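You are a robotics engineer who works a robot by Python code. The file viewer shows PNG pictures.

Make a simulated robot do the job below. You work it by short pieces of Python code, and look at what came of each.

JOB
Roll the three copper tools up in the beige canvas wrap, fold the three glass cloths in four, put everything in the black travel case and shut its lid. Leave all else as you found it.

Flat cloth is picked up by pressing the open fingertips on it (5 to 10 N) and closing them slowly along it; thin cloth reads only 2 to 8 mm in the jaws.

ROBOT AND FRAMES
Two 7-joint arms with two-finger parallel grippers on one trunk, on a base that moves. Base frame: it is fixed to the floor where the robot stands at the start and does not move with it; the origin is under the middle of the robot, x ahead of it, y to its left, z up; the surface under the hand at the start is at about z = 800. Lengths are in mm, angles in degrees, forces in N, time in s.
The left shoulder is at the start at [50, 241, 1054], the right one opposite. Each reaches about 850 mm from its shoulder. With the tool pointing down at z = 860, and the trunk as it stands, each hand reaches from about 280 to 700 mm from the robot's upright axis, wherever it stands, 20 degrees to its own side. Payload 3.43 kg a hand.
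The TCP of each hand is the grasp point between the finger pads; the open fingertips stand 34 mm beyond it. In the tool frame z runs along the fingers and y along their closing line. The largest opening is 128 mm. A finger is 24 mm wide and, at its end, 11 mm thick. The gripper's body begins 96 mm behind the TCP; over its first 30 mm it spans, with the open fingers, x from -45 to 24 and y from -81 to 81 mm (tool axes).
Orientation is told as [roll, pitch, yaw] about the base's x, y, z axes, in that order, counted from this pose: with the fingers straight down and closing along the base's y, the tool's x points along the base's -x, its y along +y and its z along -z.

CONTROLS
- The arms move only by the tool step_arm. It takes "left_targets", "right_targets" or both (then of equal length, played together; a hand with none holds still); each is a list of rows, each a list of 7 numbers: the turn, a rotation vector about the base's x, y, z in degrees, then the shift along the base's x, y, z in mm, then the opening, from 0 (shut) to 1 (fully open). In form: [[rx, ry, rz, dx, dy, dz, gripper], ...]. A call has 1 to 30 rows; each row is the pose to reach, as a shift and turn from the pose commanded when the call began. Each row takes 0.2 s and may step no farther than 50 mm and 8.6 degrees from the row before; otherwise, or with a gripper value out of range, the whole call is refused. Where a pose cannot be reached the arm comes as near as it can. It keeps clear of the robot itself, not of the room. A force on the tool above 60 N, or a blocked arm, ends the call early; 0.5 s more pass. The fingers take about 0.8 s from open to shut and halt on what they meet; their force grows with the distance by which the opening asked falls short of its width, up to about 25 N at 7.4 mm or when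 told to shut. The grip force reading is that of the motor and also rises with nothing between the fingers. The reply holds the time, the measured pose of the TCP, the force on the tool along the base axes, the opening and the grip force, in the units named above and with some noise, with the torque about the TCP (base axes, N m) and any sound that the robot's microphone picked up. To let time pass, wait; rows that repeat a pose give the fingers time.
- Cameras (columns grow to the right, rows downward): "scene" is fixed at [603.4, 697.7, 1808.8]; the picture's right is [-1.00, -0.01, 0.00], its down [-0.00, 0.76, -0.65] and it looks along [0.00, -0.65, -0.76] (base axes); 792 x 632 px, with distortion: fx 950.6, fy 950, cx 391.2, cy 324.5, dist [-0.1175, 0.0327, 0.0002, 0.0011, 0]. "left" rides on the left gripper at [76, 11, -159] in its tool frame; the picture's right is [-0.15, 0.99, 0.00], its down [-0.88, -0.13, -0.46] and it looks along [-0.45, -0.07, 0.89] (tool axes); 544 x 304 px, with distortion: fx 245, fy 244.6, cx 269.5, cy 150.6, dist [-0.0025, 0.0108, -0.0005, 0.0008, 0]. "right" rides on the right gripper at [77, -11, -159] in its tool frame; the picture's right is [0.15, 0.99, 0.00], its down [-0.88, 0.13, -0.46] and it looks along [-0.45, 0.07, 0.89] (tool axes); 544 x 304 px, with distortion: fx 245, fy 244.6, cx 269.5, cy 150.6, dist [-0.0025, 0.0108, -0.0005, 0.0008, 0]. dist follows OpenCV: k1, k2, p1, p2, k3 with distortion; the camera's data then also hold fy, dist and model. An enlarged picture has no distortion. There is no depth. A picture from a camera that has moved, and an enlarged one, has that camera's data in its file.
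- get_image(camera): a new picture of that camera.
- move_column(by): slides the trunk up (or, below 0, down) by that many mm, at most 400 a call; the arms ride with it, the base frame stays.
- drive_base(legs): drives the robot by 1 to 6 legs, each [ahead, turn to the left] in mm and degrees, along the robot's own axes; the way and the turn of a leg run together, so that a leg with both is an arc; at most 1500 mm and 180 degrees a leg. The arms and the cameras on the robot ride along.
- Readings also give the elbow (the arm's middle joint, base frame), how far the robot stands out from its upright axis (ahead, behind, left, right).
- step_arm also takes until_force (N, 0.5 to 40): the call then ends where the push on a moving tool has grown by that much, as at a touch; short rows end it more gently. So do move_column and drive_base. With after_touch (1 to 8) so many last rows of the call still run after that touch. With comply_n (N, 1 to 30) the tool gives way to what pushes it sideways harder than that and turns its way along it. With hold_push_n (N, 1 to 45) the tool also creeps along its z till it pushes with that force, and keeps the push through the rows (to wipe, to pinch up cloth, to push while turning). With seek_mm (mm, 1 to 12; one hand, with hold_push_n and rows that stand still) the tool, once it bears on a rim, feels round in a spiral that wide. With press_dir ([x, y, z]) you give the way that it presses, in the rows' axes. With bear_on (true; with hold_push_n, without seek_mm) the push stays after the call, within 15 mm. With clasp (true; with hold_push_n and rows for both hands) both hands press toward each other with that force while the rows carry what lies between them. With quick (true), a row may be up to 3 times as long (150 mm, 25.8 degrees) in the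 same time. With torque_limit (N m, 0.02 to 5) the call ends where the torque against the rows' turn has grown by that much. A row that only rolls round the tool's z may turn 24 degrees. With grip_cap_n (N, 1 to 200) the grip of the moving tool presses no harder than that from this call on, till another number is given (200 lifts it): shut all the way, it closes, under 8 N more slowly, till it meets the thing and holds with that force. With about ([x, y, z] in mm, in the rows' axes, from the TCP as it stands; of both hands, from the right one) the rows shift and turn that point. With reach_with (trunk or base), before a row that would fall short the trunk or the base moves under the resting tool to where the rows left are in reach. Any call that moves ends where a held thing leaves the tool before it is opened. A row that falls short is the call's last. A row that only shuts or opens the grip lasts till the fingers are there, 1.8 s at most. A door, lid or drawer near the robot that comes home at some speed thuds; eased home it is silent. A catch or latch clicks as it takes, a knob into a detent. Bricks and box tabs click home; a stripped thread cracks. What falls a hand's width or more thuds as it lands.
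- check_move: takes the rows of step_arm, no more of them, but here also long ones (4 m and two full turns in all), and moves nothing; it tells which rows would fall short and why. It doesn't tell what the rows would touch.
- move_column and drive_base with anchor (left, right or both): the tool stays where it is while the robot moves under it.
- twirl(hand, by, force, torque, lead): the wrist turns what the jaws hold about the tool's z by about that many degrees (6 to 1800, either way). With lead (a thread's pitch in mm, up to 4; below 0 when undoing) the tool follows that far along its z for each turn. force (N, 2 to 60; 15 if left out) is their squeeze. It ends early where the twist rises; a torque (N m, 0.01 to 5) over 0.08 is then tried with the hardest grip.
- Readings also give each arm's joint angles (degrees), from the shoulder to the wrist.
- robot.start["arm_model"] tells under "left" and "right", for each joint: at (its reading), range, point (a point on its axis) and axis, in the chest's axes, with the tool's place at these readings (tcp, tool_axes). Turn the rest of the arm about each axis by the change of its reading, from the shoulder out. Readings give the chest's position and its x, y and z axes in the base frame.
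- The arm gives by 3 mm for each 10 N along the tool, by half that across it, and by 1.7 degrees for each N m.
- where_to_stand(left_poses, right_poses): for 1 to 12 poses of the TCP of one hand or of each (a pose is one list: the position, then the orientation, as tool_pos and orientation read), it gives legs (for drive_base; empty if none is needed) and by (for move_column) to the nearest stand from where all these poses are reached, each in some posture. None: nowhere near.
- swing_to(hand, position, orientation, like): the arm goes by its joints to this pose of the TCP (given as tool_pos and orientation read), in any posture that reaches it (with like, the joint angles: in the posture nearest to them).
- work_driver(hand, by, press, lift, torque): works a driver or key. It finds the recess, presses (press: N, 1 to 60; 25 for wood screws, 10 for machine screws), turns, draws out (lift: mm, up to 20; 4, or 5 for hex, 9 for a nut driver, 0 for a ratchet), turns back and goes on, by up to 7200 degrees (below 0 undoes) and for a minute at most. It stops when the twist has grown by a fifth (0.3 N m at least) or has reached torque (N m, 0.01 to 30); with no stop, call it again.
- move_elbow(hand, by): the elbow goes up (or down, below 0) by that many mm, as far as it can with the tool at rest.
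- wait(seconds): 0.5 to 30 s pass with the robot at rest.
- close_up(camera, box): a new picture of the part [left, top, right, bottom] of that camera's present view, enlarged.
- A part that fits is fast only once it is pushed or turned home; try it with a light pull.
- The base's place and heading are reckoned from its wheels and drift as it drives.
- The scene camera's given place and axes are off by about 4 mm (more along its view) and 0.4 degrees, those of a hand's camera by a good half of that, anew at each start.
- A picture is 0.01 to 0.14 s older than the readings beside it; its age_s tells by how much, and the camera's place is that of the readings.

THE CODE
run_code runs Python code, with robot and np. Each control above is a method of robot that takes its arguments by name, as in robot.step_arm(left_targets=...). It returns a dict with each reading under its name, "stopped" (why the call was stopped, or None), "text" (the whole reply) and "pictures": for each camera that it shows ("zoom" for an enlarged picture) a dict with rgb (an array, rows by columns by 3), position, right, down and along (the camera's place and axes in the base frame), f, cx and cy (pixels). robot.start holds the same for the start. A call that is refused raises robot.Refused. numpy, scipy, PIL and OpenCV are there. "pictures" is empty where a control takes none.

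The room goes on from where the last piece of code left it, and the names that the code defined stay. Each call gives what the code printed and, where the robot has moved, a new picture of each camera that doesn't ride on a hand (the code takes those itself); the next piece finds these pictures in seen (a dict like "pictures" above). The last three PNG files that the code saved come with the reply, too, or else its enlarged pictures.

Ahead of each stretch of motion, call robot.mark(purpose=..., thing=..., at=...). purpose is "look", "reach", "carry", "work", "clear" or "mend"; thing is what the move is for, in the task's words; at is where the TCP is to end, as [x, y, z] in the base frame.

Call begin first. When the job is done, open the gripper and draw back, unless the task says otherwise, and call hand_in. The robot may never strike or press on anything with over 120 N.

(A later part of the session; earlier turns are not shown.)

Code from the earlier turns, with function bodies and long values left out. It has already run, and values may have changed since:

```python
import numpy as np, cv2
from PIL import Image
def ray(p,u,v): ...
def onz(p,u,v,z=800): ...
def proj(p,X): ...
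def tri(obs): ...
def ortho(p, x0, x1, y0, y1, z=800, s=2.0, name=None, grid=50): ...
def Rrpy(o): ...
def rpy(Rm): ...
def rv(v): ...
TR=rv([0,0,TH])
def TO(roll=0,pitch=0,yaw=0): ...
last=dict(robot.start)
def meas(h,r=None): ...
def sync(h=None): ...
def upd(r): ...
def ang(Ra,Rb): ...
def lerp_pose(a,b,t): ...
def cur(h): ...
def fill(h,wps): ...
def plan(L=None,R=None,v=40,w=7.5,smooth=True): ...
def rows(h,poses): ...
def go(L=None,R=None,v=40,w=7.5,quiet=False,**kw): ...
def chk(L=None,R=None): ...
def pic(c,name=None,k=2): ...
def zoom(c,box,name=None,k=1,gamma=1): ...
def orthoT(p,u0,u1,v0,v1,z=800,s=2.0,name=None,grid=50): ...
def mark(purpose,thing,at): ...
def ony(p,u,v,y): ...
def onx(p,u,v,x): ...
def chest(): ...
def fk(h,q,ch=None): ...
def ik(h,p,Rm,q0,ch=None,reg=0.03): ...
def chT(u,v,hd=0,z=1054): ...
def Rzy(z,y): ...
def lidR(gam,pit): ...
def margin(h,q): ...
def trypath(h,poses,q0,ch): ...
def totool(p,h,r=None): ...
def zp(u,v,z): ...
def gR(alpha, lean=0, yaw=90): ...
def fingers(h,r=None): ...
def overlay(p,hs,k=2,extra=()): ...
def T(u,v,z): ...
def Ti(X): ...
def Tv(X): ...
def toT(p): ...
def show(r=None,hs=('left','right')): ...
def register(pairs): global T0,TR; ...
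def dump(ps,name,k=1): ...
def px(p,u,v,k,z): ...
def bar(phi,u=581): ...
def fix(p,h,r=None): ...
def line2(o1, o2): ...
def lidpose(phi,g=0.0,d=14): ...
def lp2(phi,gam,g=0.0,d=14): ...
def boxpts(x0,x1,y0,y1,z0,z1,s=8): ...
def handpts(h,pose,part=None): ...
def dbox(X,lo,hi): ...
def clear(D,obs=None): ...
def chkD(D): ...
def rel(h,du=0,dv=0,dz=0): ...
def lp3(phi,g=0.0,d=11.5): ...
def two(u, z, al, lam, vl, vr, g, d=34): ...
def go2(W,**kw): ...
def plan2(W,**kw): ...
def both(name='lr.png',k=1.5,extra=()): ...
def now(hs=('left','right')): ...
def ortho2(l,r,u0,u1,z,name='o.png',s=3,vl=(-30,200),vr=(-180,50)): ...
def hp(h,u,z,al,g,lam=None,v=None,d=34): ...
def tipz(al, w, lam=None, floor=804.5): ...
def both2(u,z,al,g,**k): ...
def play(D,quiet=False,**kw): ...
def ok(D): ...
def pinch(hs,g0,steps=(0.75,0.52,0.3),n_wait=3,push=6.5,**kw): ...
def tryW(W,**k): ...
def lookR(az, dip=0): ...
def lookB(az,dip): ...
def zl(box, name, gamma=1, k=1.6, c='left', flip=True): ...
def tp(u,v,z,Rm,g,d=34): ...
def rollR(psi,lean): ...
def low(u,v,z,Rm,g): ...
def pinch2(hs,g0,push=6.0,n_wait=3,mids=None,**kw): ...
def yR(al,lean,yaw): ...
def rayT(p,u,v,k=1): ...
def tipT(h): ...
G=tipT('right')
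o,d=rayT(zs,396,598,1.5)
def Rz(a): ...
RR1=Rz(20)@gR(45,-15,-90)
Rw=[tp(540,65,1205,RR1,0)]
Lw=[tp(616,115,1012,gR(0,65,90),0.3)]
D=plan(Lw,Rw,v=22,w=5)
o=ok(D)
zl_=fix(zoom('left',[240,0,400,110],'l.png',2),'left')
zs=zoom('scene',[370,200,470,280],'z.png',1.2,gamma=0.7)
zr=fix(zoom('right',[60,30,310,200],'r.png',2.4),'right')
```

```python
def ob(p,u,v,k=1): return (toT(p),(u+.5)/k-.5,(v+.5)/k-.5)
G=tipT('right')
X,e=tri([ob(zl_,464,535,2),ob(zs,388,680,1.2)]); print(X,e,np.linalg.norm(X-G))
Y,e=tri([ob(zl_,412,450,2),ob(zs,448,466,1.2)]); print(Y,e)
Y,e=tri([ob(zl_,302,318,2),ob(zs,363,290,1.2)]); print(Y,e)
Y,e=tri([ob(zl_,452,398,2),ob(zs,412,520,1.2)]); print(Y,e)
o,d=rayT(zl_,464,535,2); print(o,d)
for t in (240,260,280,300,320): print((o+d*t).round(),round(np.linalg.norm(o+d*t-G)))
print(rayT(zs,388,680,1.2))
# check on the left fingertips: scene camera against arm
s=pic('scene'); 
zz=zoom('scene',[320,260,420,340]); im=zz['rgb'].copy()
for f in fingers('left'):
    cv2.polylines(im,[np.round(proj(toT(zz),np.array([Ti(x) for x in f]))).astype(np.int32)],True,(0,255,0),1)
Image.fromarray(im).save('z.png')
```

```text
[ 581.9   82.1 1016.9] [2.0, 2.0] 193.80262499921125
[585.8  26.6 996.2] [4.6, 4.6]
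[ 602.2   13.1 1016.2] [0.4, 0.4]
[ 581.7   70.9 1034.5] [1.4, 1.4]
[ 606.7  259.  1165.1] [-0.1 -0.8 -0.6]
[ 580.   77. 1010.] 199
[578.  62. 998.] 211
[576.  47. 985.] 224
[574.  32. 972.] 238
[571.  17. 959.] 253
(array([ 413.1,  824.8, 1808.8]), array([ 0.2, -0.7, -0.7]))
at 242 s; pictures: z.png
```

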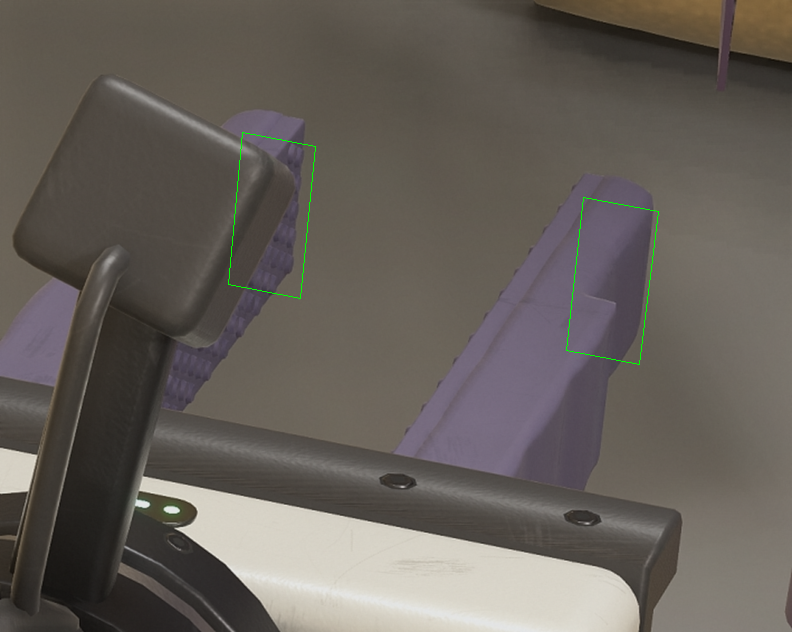

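```python
RL=gR(0,65,90)
Lw=[tp(587,96,1033,RL,0.21),tp(585,52,1014,RL,0.21)]
D=plan(L=Lw,v=16); clear(D)
if ok(D):
    mark('reach','purple glass cloth: the next corner',Lw[-1][0])
    play(D)
    zl_=fix(zoom('left',[170,20,400,180],'l.png',2),'left')
    zs=zoom('scene',[350,190,500,310],'z.png',1.2,gamma=0.7)
```

```text
6 rows {'hands': (101.6, 5)}
t 243.4 stopped: None
  left T [ 584.8   84.5 1029.4] z [ -0. -91. -42.] y [-100.    0.    0.] F [-0.9 -1.5  1.2] w 27.2 gf 0.0 q [114, 44, -110, 92, -14, 48, -71] elb [ 361.  497. 1142.]
at 244 s; pictures: scene, l.png, z.png
```

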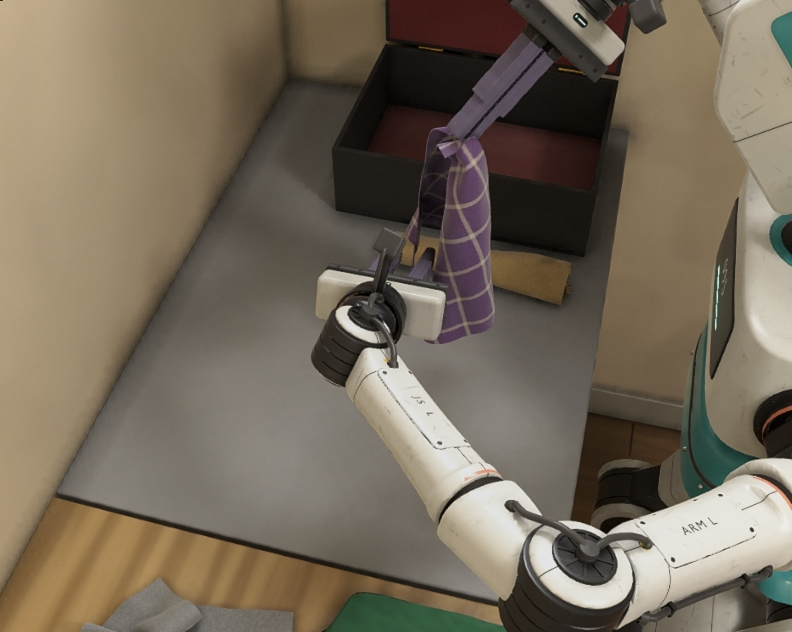

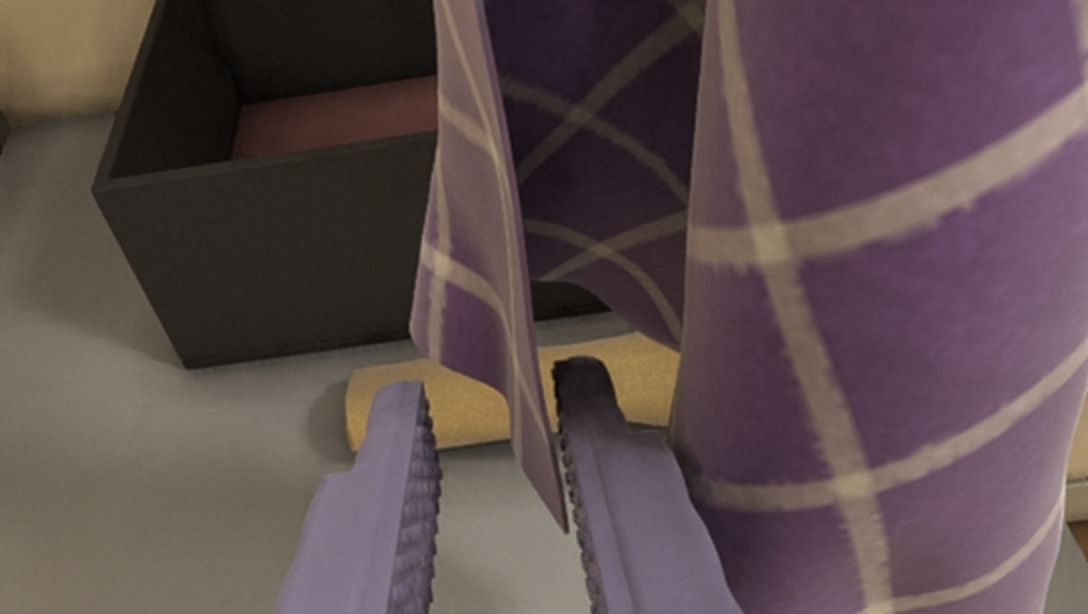

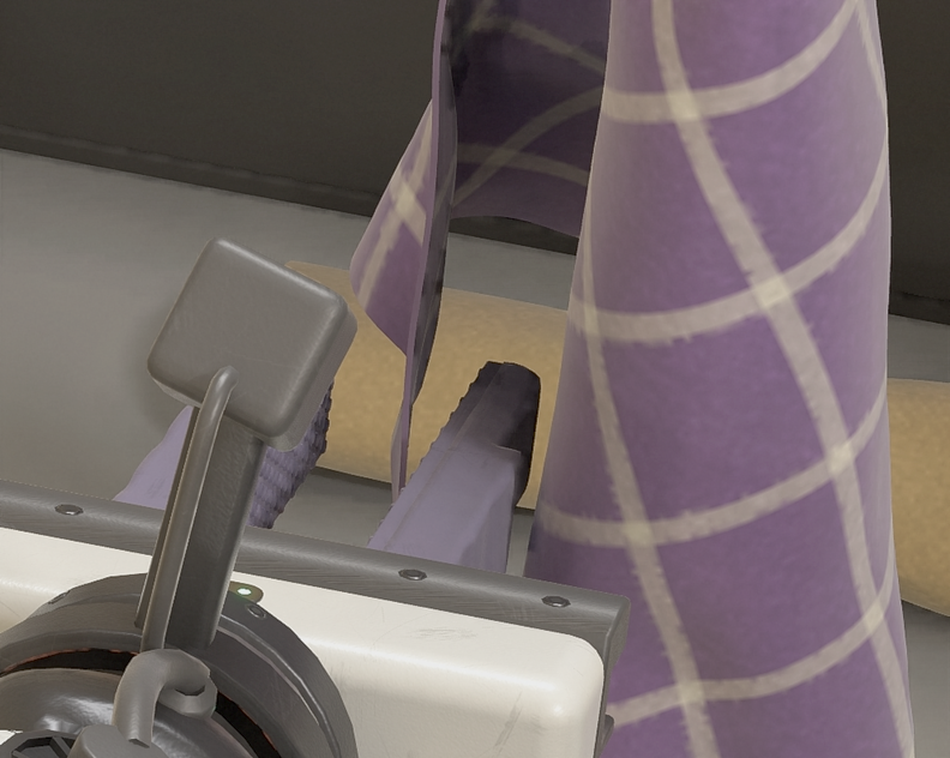

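```python
p0=cur('left')
mark('reach','purple glass cloth: the next corner',p0[0])
r_=go(L=[(p0[0]+Tv_inv([-2,0,0]) if False else p0[0]+TR@np.array([-2.,0,0]),p0[1],0.1),(p0[0]+TR@np.array([-3.,0,0]),p0[1],0.0),(p0[0]+TR@np.array([-3.,0,0]),p0[1],0.0),(p0[0]+TR@np.array([-3.,0,0]),p0[1],0.0)])
zl_=fix(zoom('left',[170,20,400,180],'l.png',2),'left')
```

```text
t 244.7 stopped: None
  left T [ 581.9   84.9 1029.2] z [ -0. -91. -42.] y [-100.    0.    0.] F [-1.2 -0.7  1.2] w 2.0 gf 25.1 q [114, 44, -110, 93, -14, 48, -71] elb [ 359.  499. 1142.]
at 245 s; pictures: scene, l.png
```

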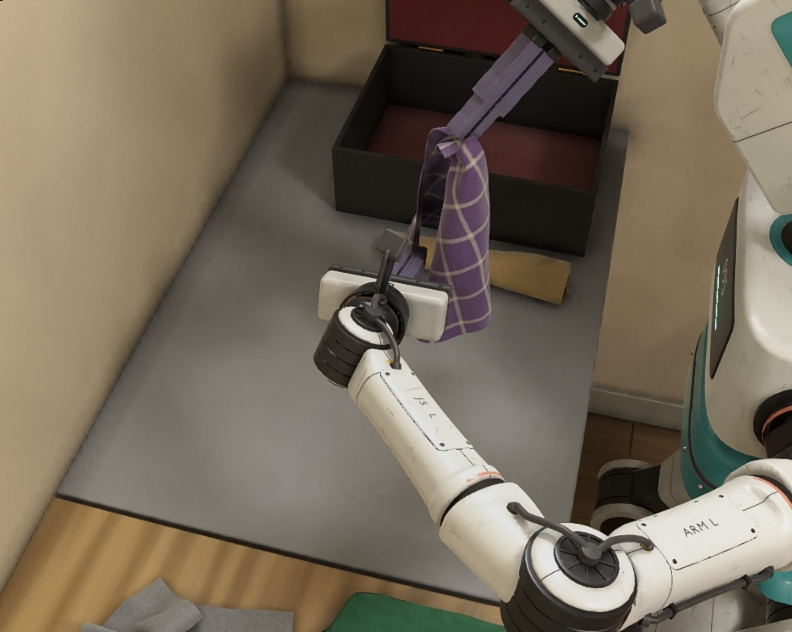

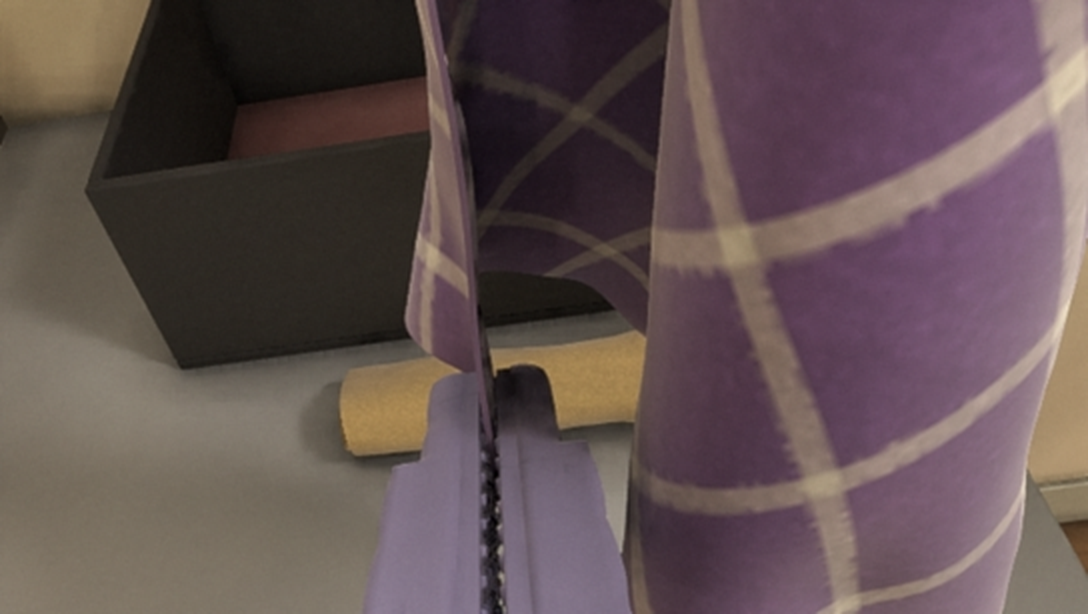

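```python
def tipof(q): return Ti(q[0]+q[1][:,2]*34)
def arc_pair(L1,R1,n,dmax):
    """interpolate both hands, keeping the tip distance as it blends"""
    L0,R0=cur('left'),cur('right'); out={'left':[],'right':[]}
    a0,b0,a1,b1=map(tipof,(L0,R0,L1,R1))
    for s in np.arange(1,n+1)/n:
        m=(a0+b0)/2*(1-s)+(a1+b1)/2*s; d=(a0-b0)*(1-s)+(a1-b1)*s
        dd=np.linalg.norm(a0-b0)*(1-s)+np.linalg.norm(a1-b1)*s-dmax*np.sin(np.pi*s)
        d=d/np.linalg.norm(d)*dd
        out['left'].append(tp(*(m+d/2),lerp_pose(L0,L1,s)[1],L1[2])); out['right'].append(tp(*(m-d/2),lerp_pose(R0,R1,s)[1],R1[2]))
    return out
L1=tp(655,70,1085,gR(8,15,0),0); R1=tp(462,70,1085,gR(30,-8,0),0)
print(ang(cur('left')[1],L1[1]),ang(cur('right')[1],R1[1]))
D=arc_pair(L1,R1,15,12); clear(D); print(ok(D))
def qs(h,D):
    E,M,el,Q=trypath(h,[(q[0],q[1]) for q in D[h]],last[h+'_joint angles'],chest()); print(h,round(E,1),round(M,1),Q[-1].round(),el[-1].round())
qs('left',D); qs('right',D)
```

```text
105.16916090042248 74.09515151627085
15 rows {'hands': (86.6, 2)}
right hand would fall short: row 8, 9, 10, 11, 12, 13, 14, 15 (row 8: the arm would meet the robot's body; short by 4.0 mm and 2.0 degrees; the last pose is in reach with the trunk moved by 100.0 mm; with reach_with the robot looks for a place from which the rows are in reach)
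False
left 0.0 20.6 [ 128.    5. -109.   44.  -46.   92. -141.] [ 388.  303. 1240.]
right 0.0 25.6 [136.  18. -82. 108. -71.  89. -88.] [ 342. -265. 1272.]
at 247 s; pictures: scene
```

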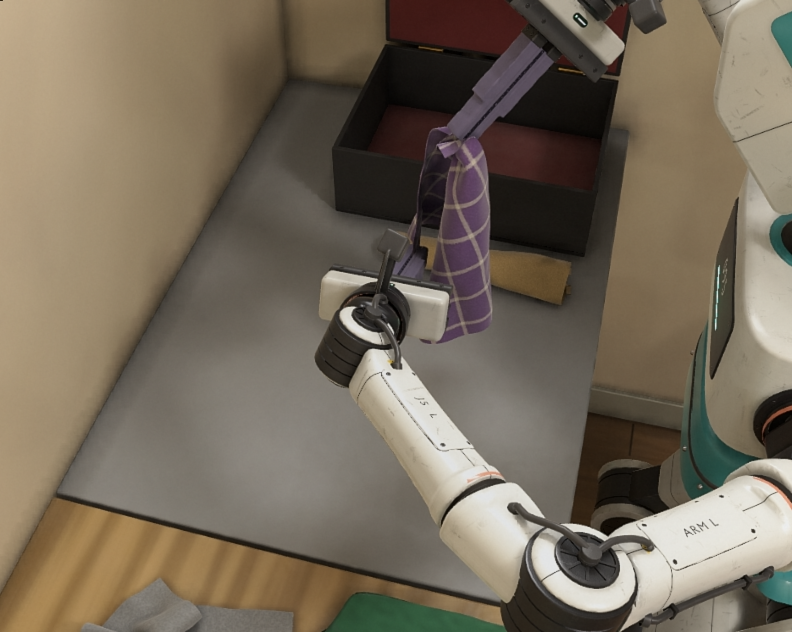

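```python
def pair(mu,mv,z,psi,sep,al,lamL,lamR,g=0,yl=90,yr=90,dz=0,s=0):
    e=np.array([np.cos(np.radians(psi)),np.sin(np.radians(psi))]); f=np.array([e[1],-e[0]])
    m=np.array([mu,mv])+f*s
    Q=Rz(psi-90)
    return tp(*(m+e*sep/2),z+dz/2,Q@gR(al,lamL,yl),g),tp(*(m-e*sep/2),z-dz/2,Q@gR(al,-lamR,yr),g)
for psi,al,mu,mv in ((50,20,620,50),(45,15,620,50),(40,15,620,50)):
    L1,R1=pair(mu,mv,1080,psi,195,al,8,25)
    n=int(max(ang(cur('left')[1],L1[1]),ang(cur('right')[1],R1[1]))/7.3)+1
    D=arc_pair(L1,R1,n,12); clear(D); print(psi,ok(D)); qs('left',D); qs('right',D)
    W=[pair(mu,mv,1000,psi,200,al,8,25,s=30),pair(mu,mv,830,psi,200,25,8,25,s=-190),pair(mu,mv,880,psi,200,10,8,25,s=-100),pair(mu,mv,815,psi,200,0,8,25,s=20)]
    DD={'left':[w[0] for w in W],'right':[w[1] for w in W]}
    DD={h:D[h][3::4]+[D[h][-1]]+DD[h] for h in D}
    clear(DD); print(ok(DD))
```

```text
18 rows {'hands': (100.7, 0)}
50 True
left 0.0 28.3 [ 129.   13. -116.   47.  -41.   87.  -99.] [ 383.  346. 1240.]
right 0.0 13.0 [ 125.   32.  -82.  105.  -81.   92. -159.] [ 356. -336. 1213.]
9 rows {'hands': (110.2, 0), 'lf-table': (13.3, 8), 'rf-table': (9.9, 8), 'rb-case': (33.7, 8)}
right hand would fall short: row 7 (row 7: the arm would meet the robot's body; short by 19.0 mm and 0.0 degrees; another posture of the arm reaches the last pose; with reach_with the robot looks for a place from which the rows are in reach)
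False
17 rows {'hands': (100.5, 0)}
45 True
left 0.0 13.8 [ 123.   -0. -117.   21.  -39.  101. -112.] [ 405.  276. 1215.]
right 0.0 18.6 [ 125.   31.  -81.  103.  -79.   93. -153.] [ 359. -330. 1214.]
9 rows {'hands': (111.2, 0), 'lf-table': (13.3, 8), 'rf-table': (9.9, 8), 'rb-case': (45.7, 8)}
right hand would fall short: row 7 (row 7: the arm would meet the robot's body; short by 15.0 mm and 1.0 degrees; another posture of the arm reaches the last pose; with reach_with the robot looks for a place from which the rows are in reach)
False
16 rows {'hands': (100.2, 0)}
left hand would fall short: row 15, 16 (row 15: the arm is stretched; short by 5.0 mm and 2.0 degrees; the last pose is in reach with the trunk moved by 150.0 mm; with reach_with the robot looks for a place from which the rows are in reach)
40 False
left 4.6 5.5 [ 120.   -6. -118.    8.  -39.  106. -121.] [ 410.  244. 1197.]
right 0.0 20.5 [ 127.   29.  -82.  103.  -79.   95. -147.] [ 360. -318. 1224.]
9 rows {'hands': (112.3, 0), 'lf-table': (13.3, 8), 'rf-table': (9.9, 8), 'rb-case': (59.8, 8)}
left hand would fall short: row 4, 5, 9 (row 4: the arm is stretched; short by 12.0 mm and 6.0 degrees; no clear posture reaches the last pose from here; it does with the base 100.0 mm ahead and 0.0 to the left; it does with the tool turned by [-5.0, -14.0, 1.0] degrees about the base axes; with reach_with the robot looks for a place from which the rows are in reach)
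right hand would fall short: row 7 (row 7: the arm would meet the robot's body; short by 6.0 mm and 0.0 degrees; another posture of the arm reaches the last pose; with reach_with the robot looks for a place from which the rows are in reach)
False
at 247 s; pictures: scene
```

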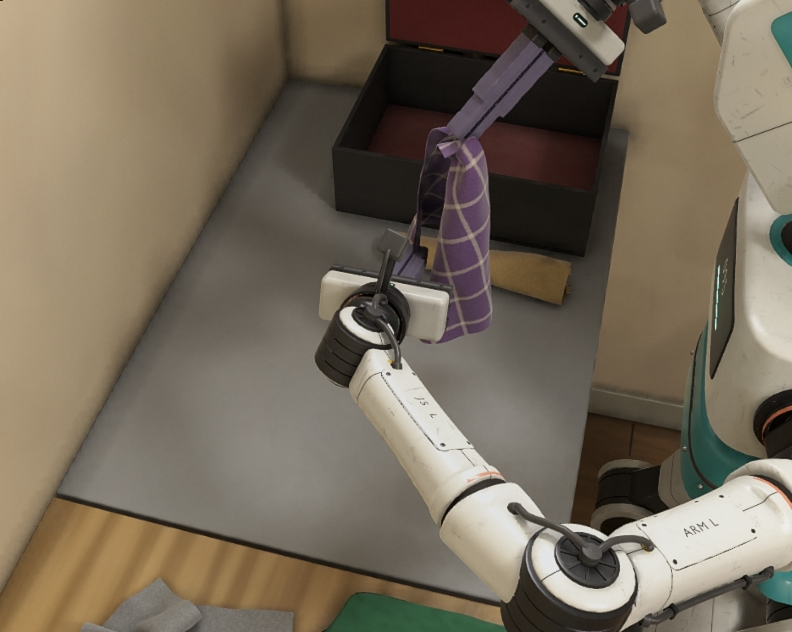

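```python
PSI=47
L1,R1=pair(622,55,1080,PSI,194,20,8,22)
n=int(max(ang(cur('left')[1],L1[1]),ang(cur('right')[1],R1[1]))/7.3)+1
D=arc_pair(L1,R1,n,12); clear(D)
if ok(D):
    mark('work','purple glass cloth: spread it',L1[0])
    play(D)
    both('lr.png')
    zs=zoom('scene',[250,60,600,340],'z.png',1.2,gamma=0.7)
```

```text
17 rows {'hands': (100.6, 0)}
t 250.8 stopped: None
  left T [ 682.8  138.9 1113.4] z [ 15. -33. -93.] y [-69.  64. -34.] F [-1.2 -1.3 -0.7] w 2.0 gf 25.4 q [127, 11, -115, 42, -41, 90, -104] elb [ 390.  337. 1234.]
  right T [ 539.   -18.1 1109.6] z [ 48.   5. -87.] y [-69.  64. -35.] F [-0.3  3.  -1.1] w 2.1 gf 25.0 q [126, 27, -82, 101, -81, 97, -156] elb [ 365. -309. 1225.]
at 251 s; pictures: scene, lr.png, z.png
```

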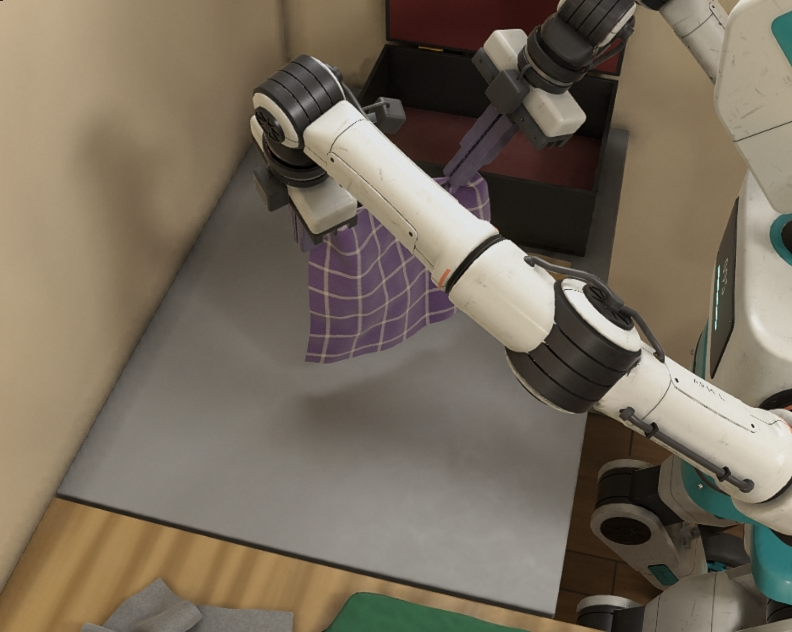

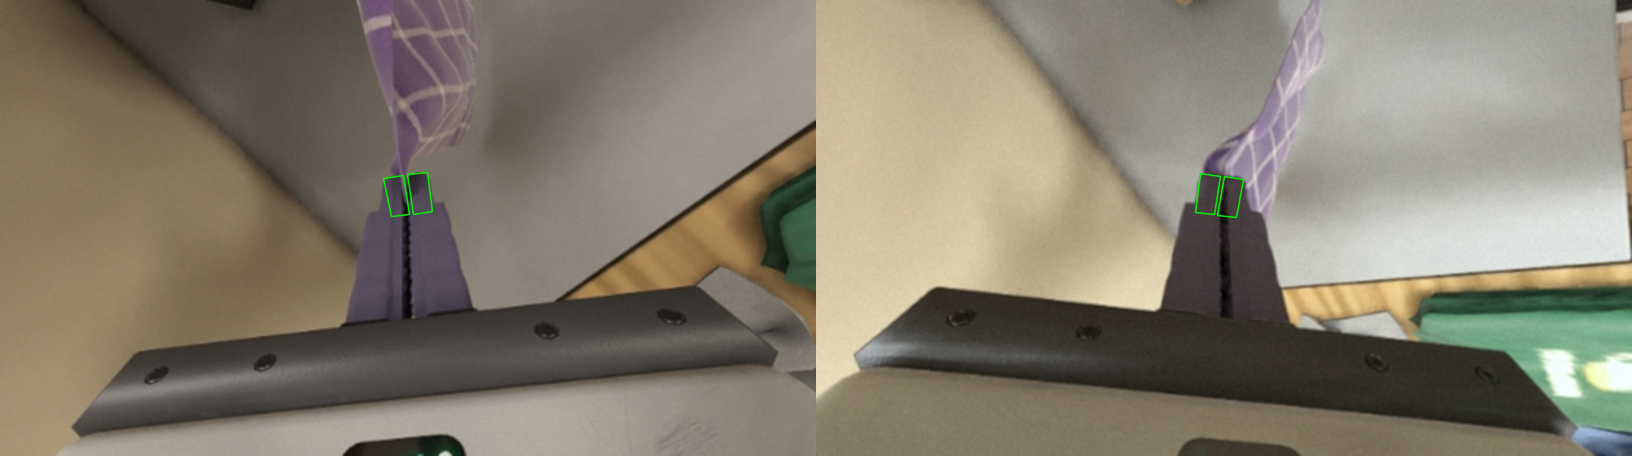

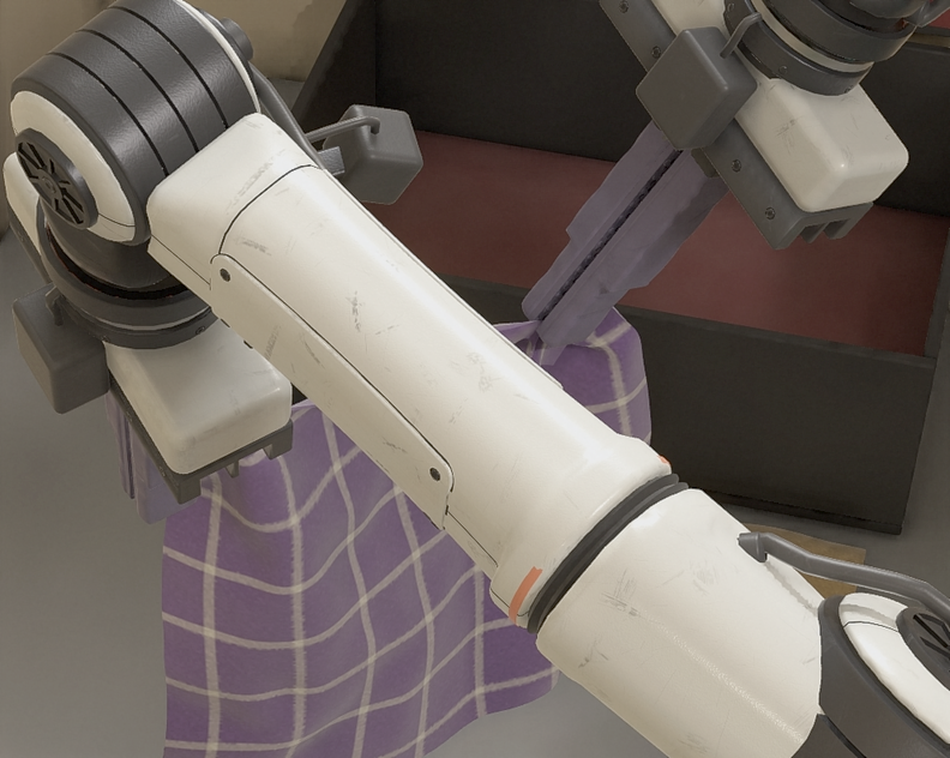

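```python
zs=zoom('scene',[280,160,540,380],'z.png',1.5,gamma=0.7)
zl_=fix(zoom('left',[180,0,400,130],'l.png',2),'left')
zr=fix(zoom('right',[190,0,430,160],'r.png',2),'right')
print(tipT('left'),tipT('right'))
```

```text
[ 687.9  127.8 1081.7] [ 555.4  -16.5 1079.9]
at 252 s; pictures: z.png, l.png, r.png
```

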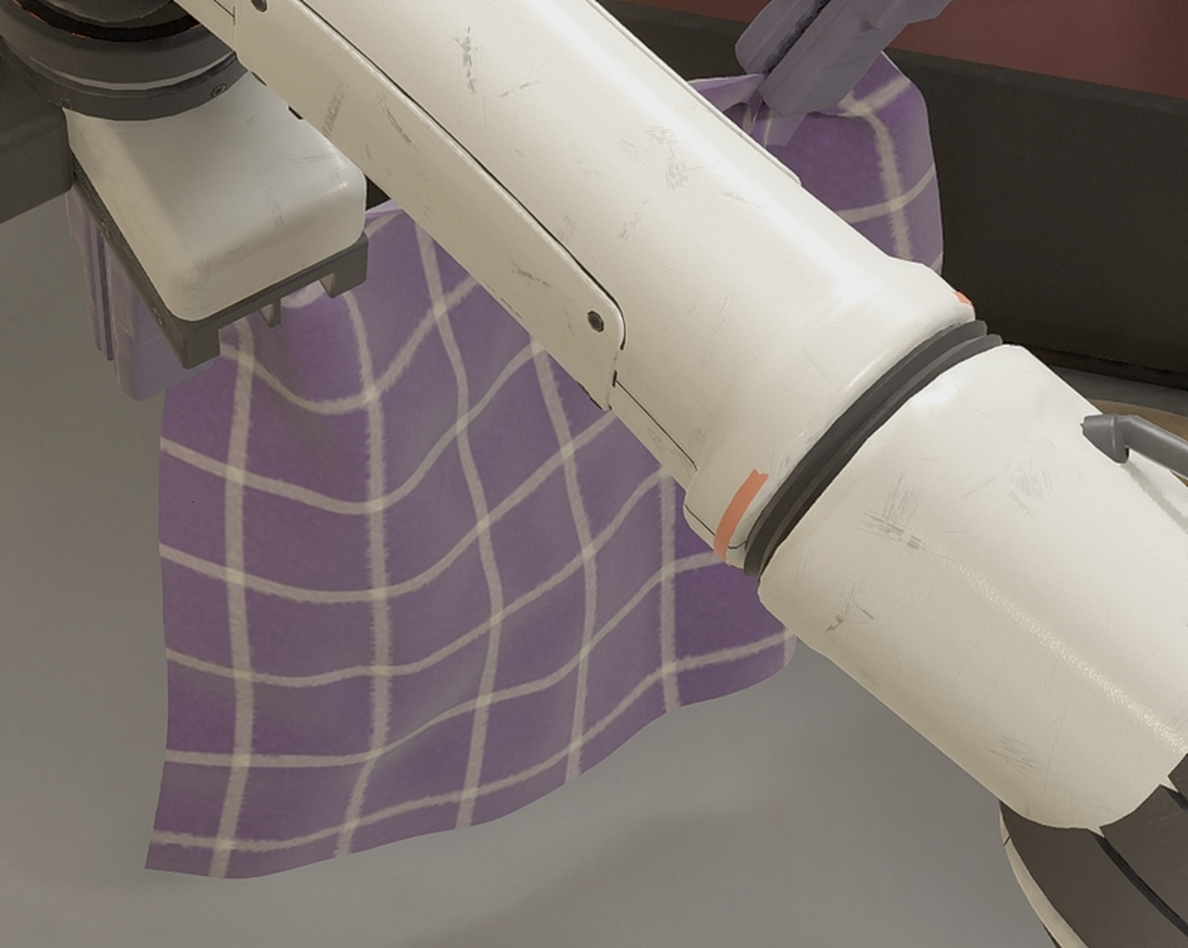

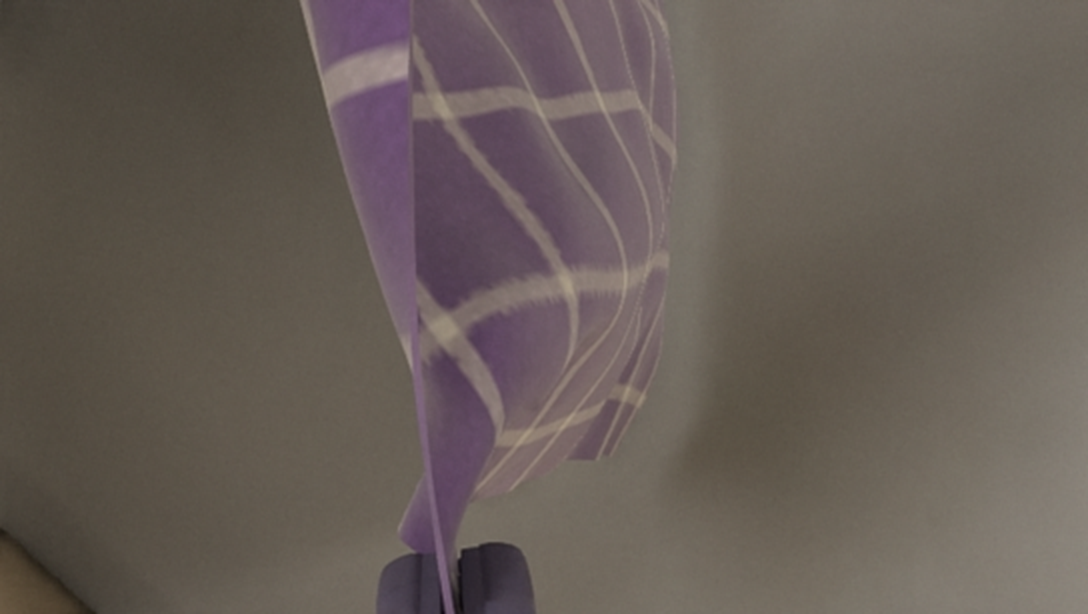

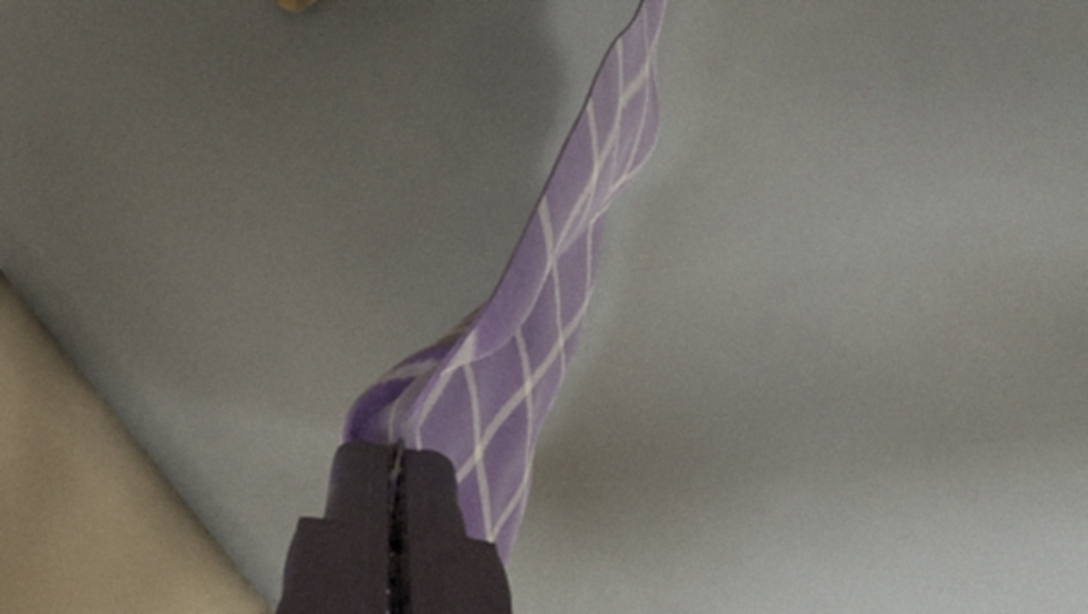

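```python
def PW(lst,mu,mv,psi,sep,g=0,**k): return [pair(mu,mv,z,psi,sep,al,ll,lr,g,s=s,**k) for s,z,al,ll,lr in lst]
MU,MV=630,80
for lst in ([(60,1065,28,8,20),(25,1025,28,8,18),(-40,965,27,8,16),(-110,900,26,8,14),(-170,850,24,8,12),(-205,826,22,8,12)],
            [(45,1065,28,8,20),(15,1025,28,8,18),(-45,965,25,8,14),(-110,900,22,8,12),(-165,850,18,8,10),(-200,826,15,8,10)]):
    W=PW(lst,MU,MV,PSI,194)
    D,o=tryW(W,v=[30,28,30,30,28,22]); clear(D); print(o,tipof(W[-1][0]),tipof(W[-1][1])); qs('left',D); qs('right',D)
    if o: break
```

```text
16 rows {'hands': (106.1, 15), 'rf-table': (19.6, 15), 'lf-table': (20.3, 15)}
True [546.2 290.8 826. ] [413.9 148.9 826. ]
left 0.0 11.5 [ 130.   63. -135.  113.  -67.   55.  -97.] [ 268.  567. 1141.]
right 0.0 8.6 [ 110.  -14.  -97.  106.  -93.   90. -110.] [ 415.  -91. 1154.]
at 252 s; pictures: scene
```

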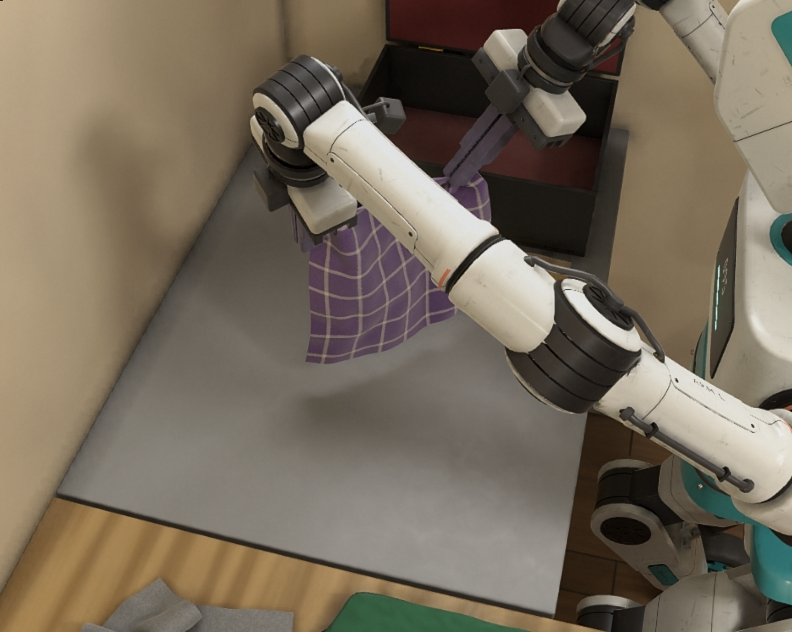

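```python
mark('work','purple glass cloth: lay it flat',W[-1][0][0])
play(D)
l,r=both('lr.png')
zs=zoom('scene',[270,240,600,504],'z.png',1.2,gamma=0.7)
```

```text
t 255.8 stopped: None
  left T [539.5 304.4 858.7] z [ 17. -35. -92.] y [-68.  63. -37.] F [ 0.4 -1.  -0.1] w 2.0 gf 24.8 q [122, 67, -124, 113, -71, 60, -95] elb [ 266.  574. 1117.]
  right T [399.6 152.4 856.7] z [ 40. -10. -91.] y [-68.  63. -37.] F [-0.5  2.3 -0.1] w 2.1 gf 24.9 q [110, -15, -98, 106, -92, 90, -110] elb [ 415.  -90. 1154.]
at 256 s; pictures: scene, lr.png, z.png
```

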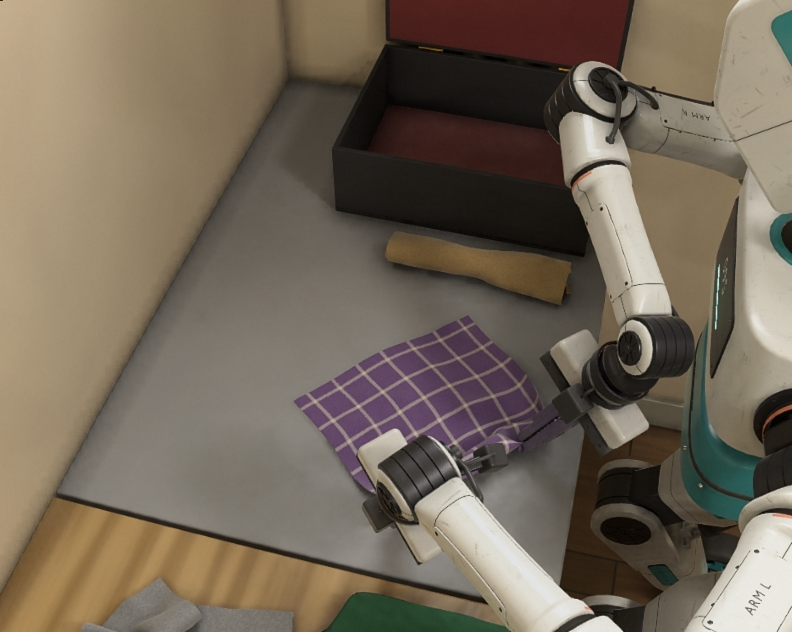

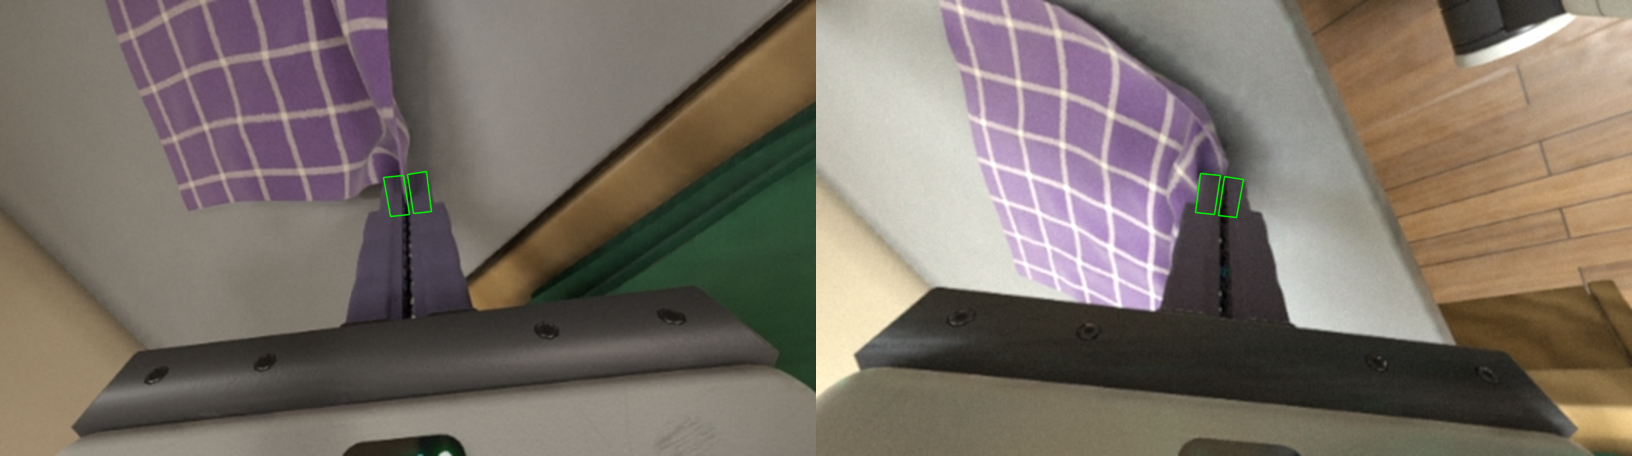

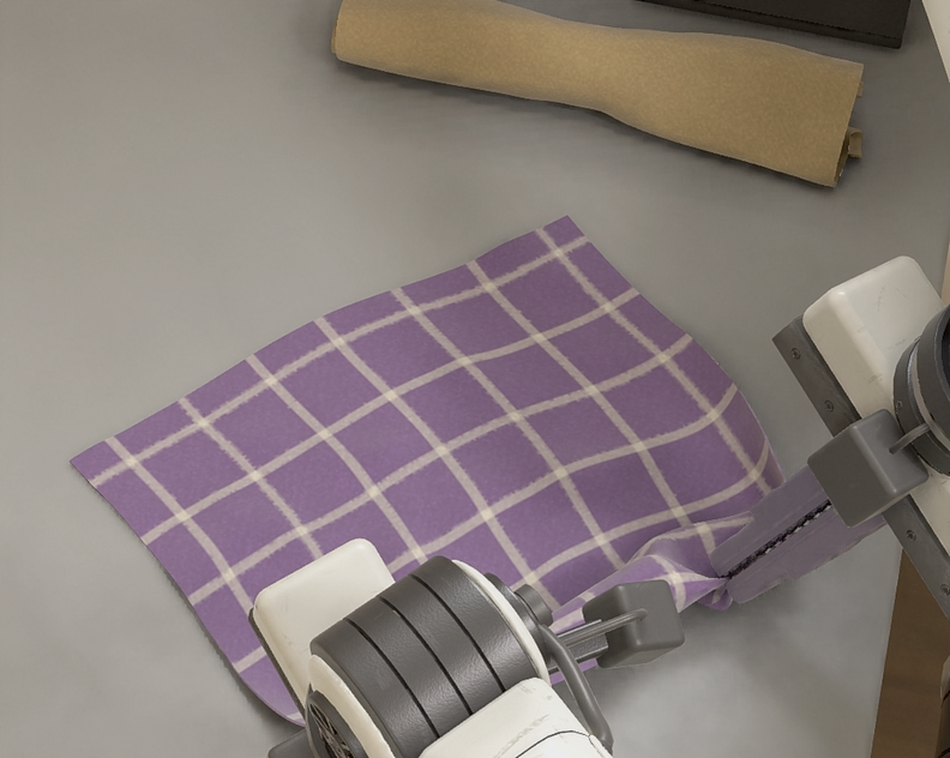

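```python
def orthoP(p,mu,mv,psi,s0,s1,e0,e1,z=802,k=2.5,name='o.png',grid=25):
    """top view in the pair frame: up=+s (away), left=+e"""
    q=toT(p); Q=Rz(psi-90)
    q['position']=Q.T@(q['position']-np.array([mu,mv,0.]))
    for a in ('right','down','along'): q[a]=Q.T@q[a]
    ortho(q,s0,s1,e0,e1,z,k,name,grid); return q
def pf(X,mu=None,mv=None,psi=None):
    return Rz((PSI if psi is None else psi)-90).T@(np.array(X)-np.array([MU if mu is None else mu,MV if mv is None else mv,0.]))
orthoP(zs,MU,MV,PSI,-260,80,-220,180,name='/tmp/a.png',k=2.2); 
orthoP(l,MU,MV,PSI,-260,80,-20,180,name='/tmp/b.png',k=2.2); orthoP(r,MU,MV,PSI,-260,80,-220,20,name='/tmp/c.png',k=2.2)
dump([np.array(Image.open(f'/tmp/{x}.png')) for x in 'abc'],'o.png')
z2=zoom('scene',[440,390,560,486],'z.png',1.2,gamma=0.7)
z3=zoom('right',[170,40,330,170],'r.png',2)
print(pf(tipT('left')),pf(tipT('right')))
```

```text
[-206.7   97.6  827.4] [-205.5  -97.5  825.8]
at 256 s; pictures: o.png, z.png, r.png
```

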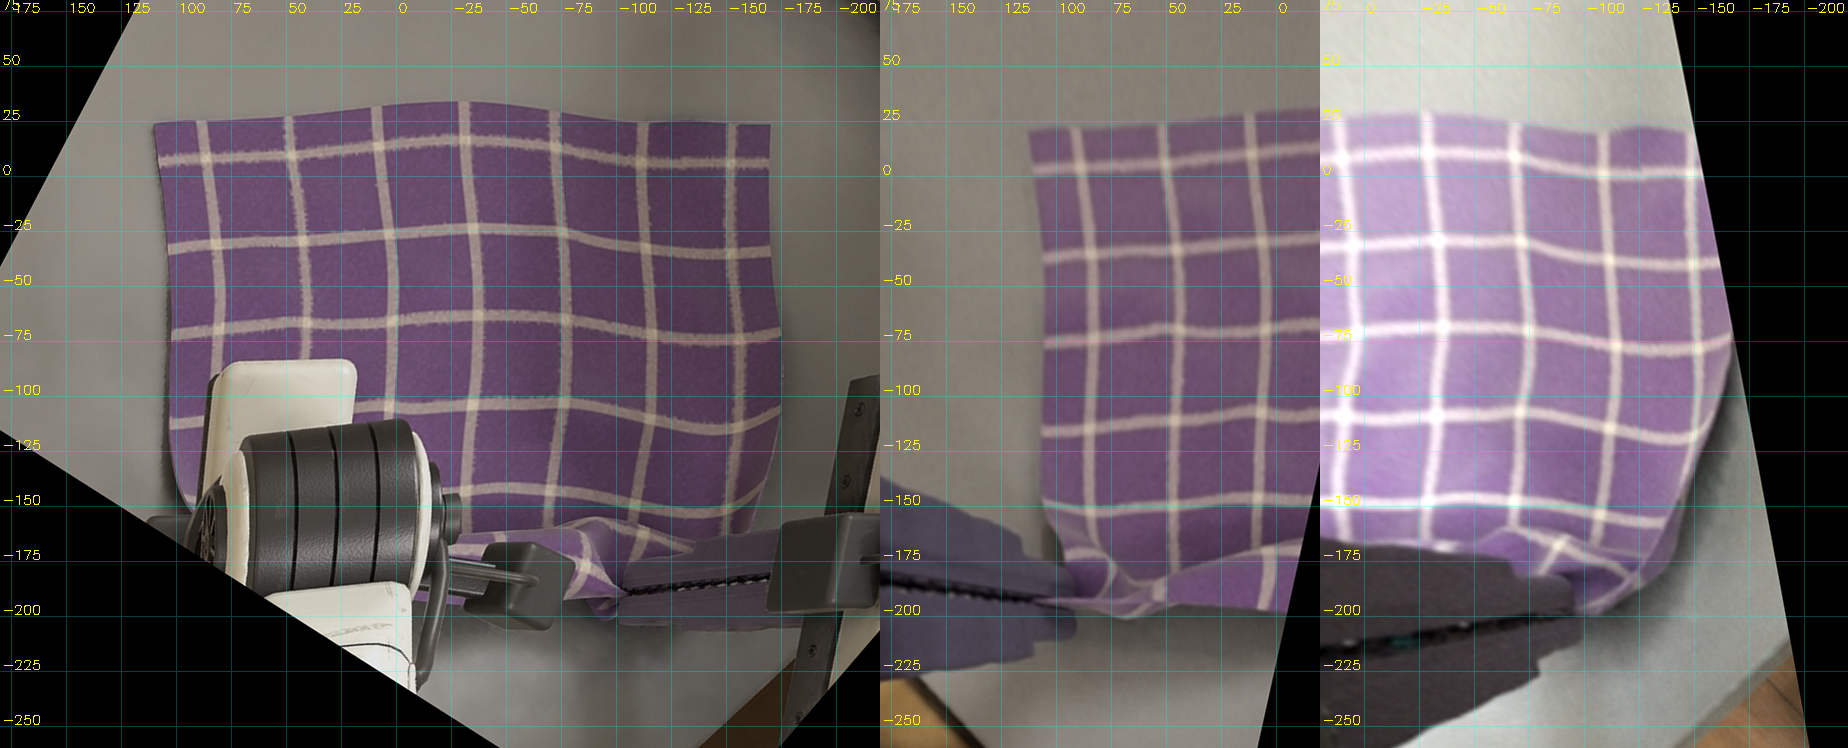

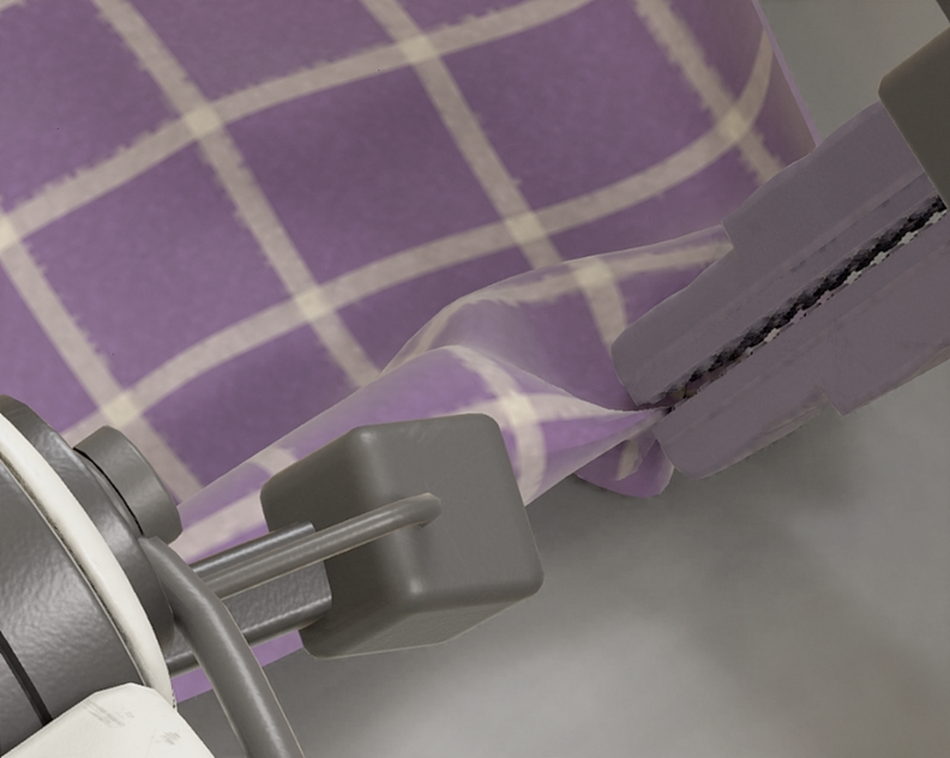

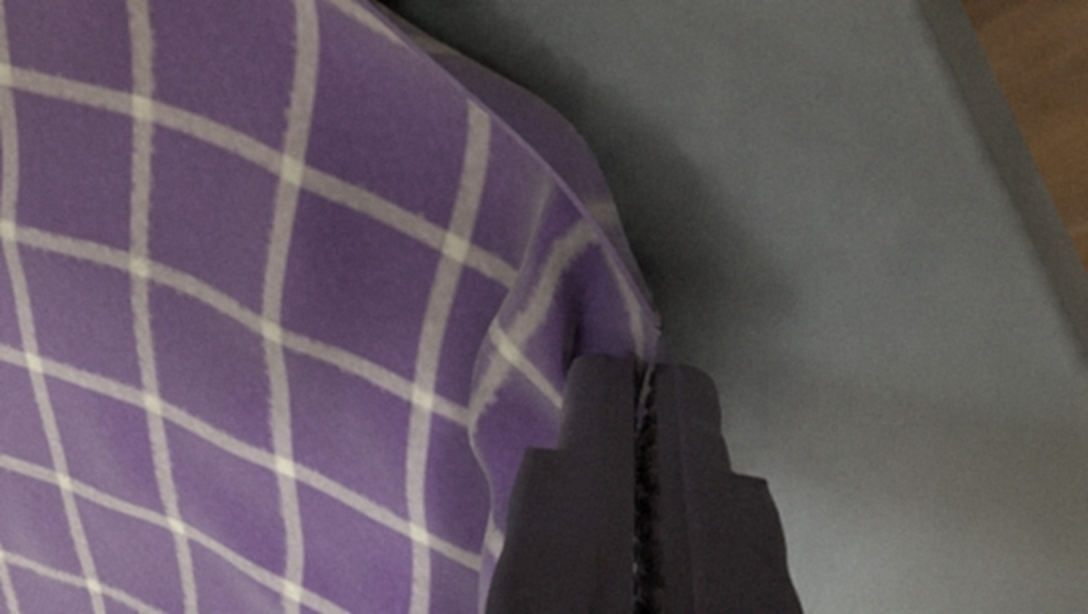

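```python
def P1(h,s,e,z,al,lean,g,yaw=90,psi=None,mu=None,mv=None):
    psi=PSI if psi is None else psi; Q=Rz(psi-90)
    X=Q@np.array([s,e,z],float)+np.array([MU if mu is None else mu,MV if mv is None else mv,0])
    return tp(*X,Q@gR(al,lean,yaw),g)
Rw=[P1('right',-220,-102,814,14,-10,0),P1('right',-220,-104,814,13,-10,0.2),P1('right',-220,-106,815,12,-10,0.25),P1('right',-220,-108,816,12,-10,0.25),P1('right',-218,-122,868,6,-4,0.25)]
Lw=[P1('left',-218,97,818,22,8,0)]*5
D=plan(Lw,Rw,v=[10,10,10,10,20]); clear(D)
if ok(D):
    mark('mend','purple glass cloth: free the pleated corner',Rw[-1][0])
    play(D)
    l,r=both('lr.png')
    z2=zoom('scene',[420,370,580,498],'z.png',1.2,gamma=0.7)
```

```text
8 rows {'hands': (105.2, 1), 'lf-table': (12.3, 1), 'rf-table': (6.6, 2)}
t 257.9 stopped: None
  left T [530.5 313.5 850.6] z [ 17. -35. -92.] y [-68.  63. -37.] F [ 2.5 -1.9 -0.3] w 2.0 gf 25.0 q [121, 69, -124, 115, -73, 60, -96] elb [ 255.  580. 1109.]
  right T [383.2 139.9 901.9] z [ 12.  -3. -99.] y [-73.  67. -11.] F [ 0.2  1.8 -0.3] w 32.1 gf 0.1 q [107, -4, -88, 104, -79, 90, -119] elb [ 430. -144. 1147.]
at 258 s; pictures: scene, lr.png, z.png
```

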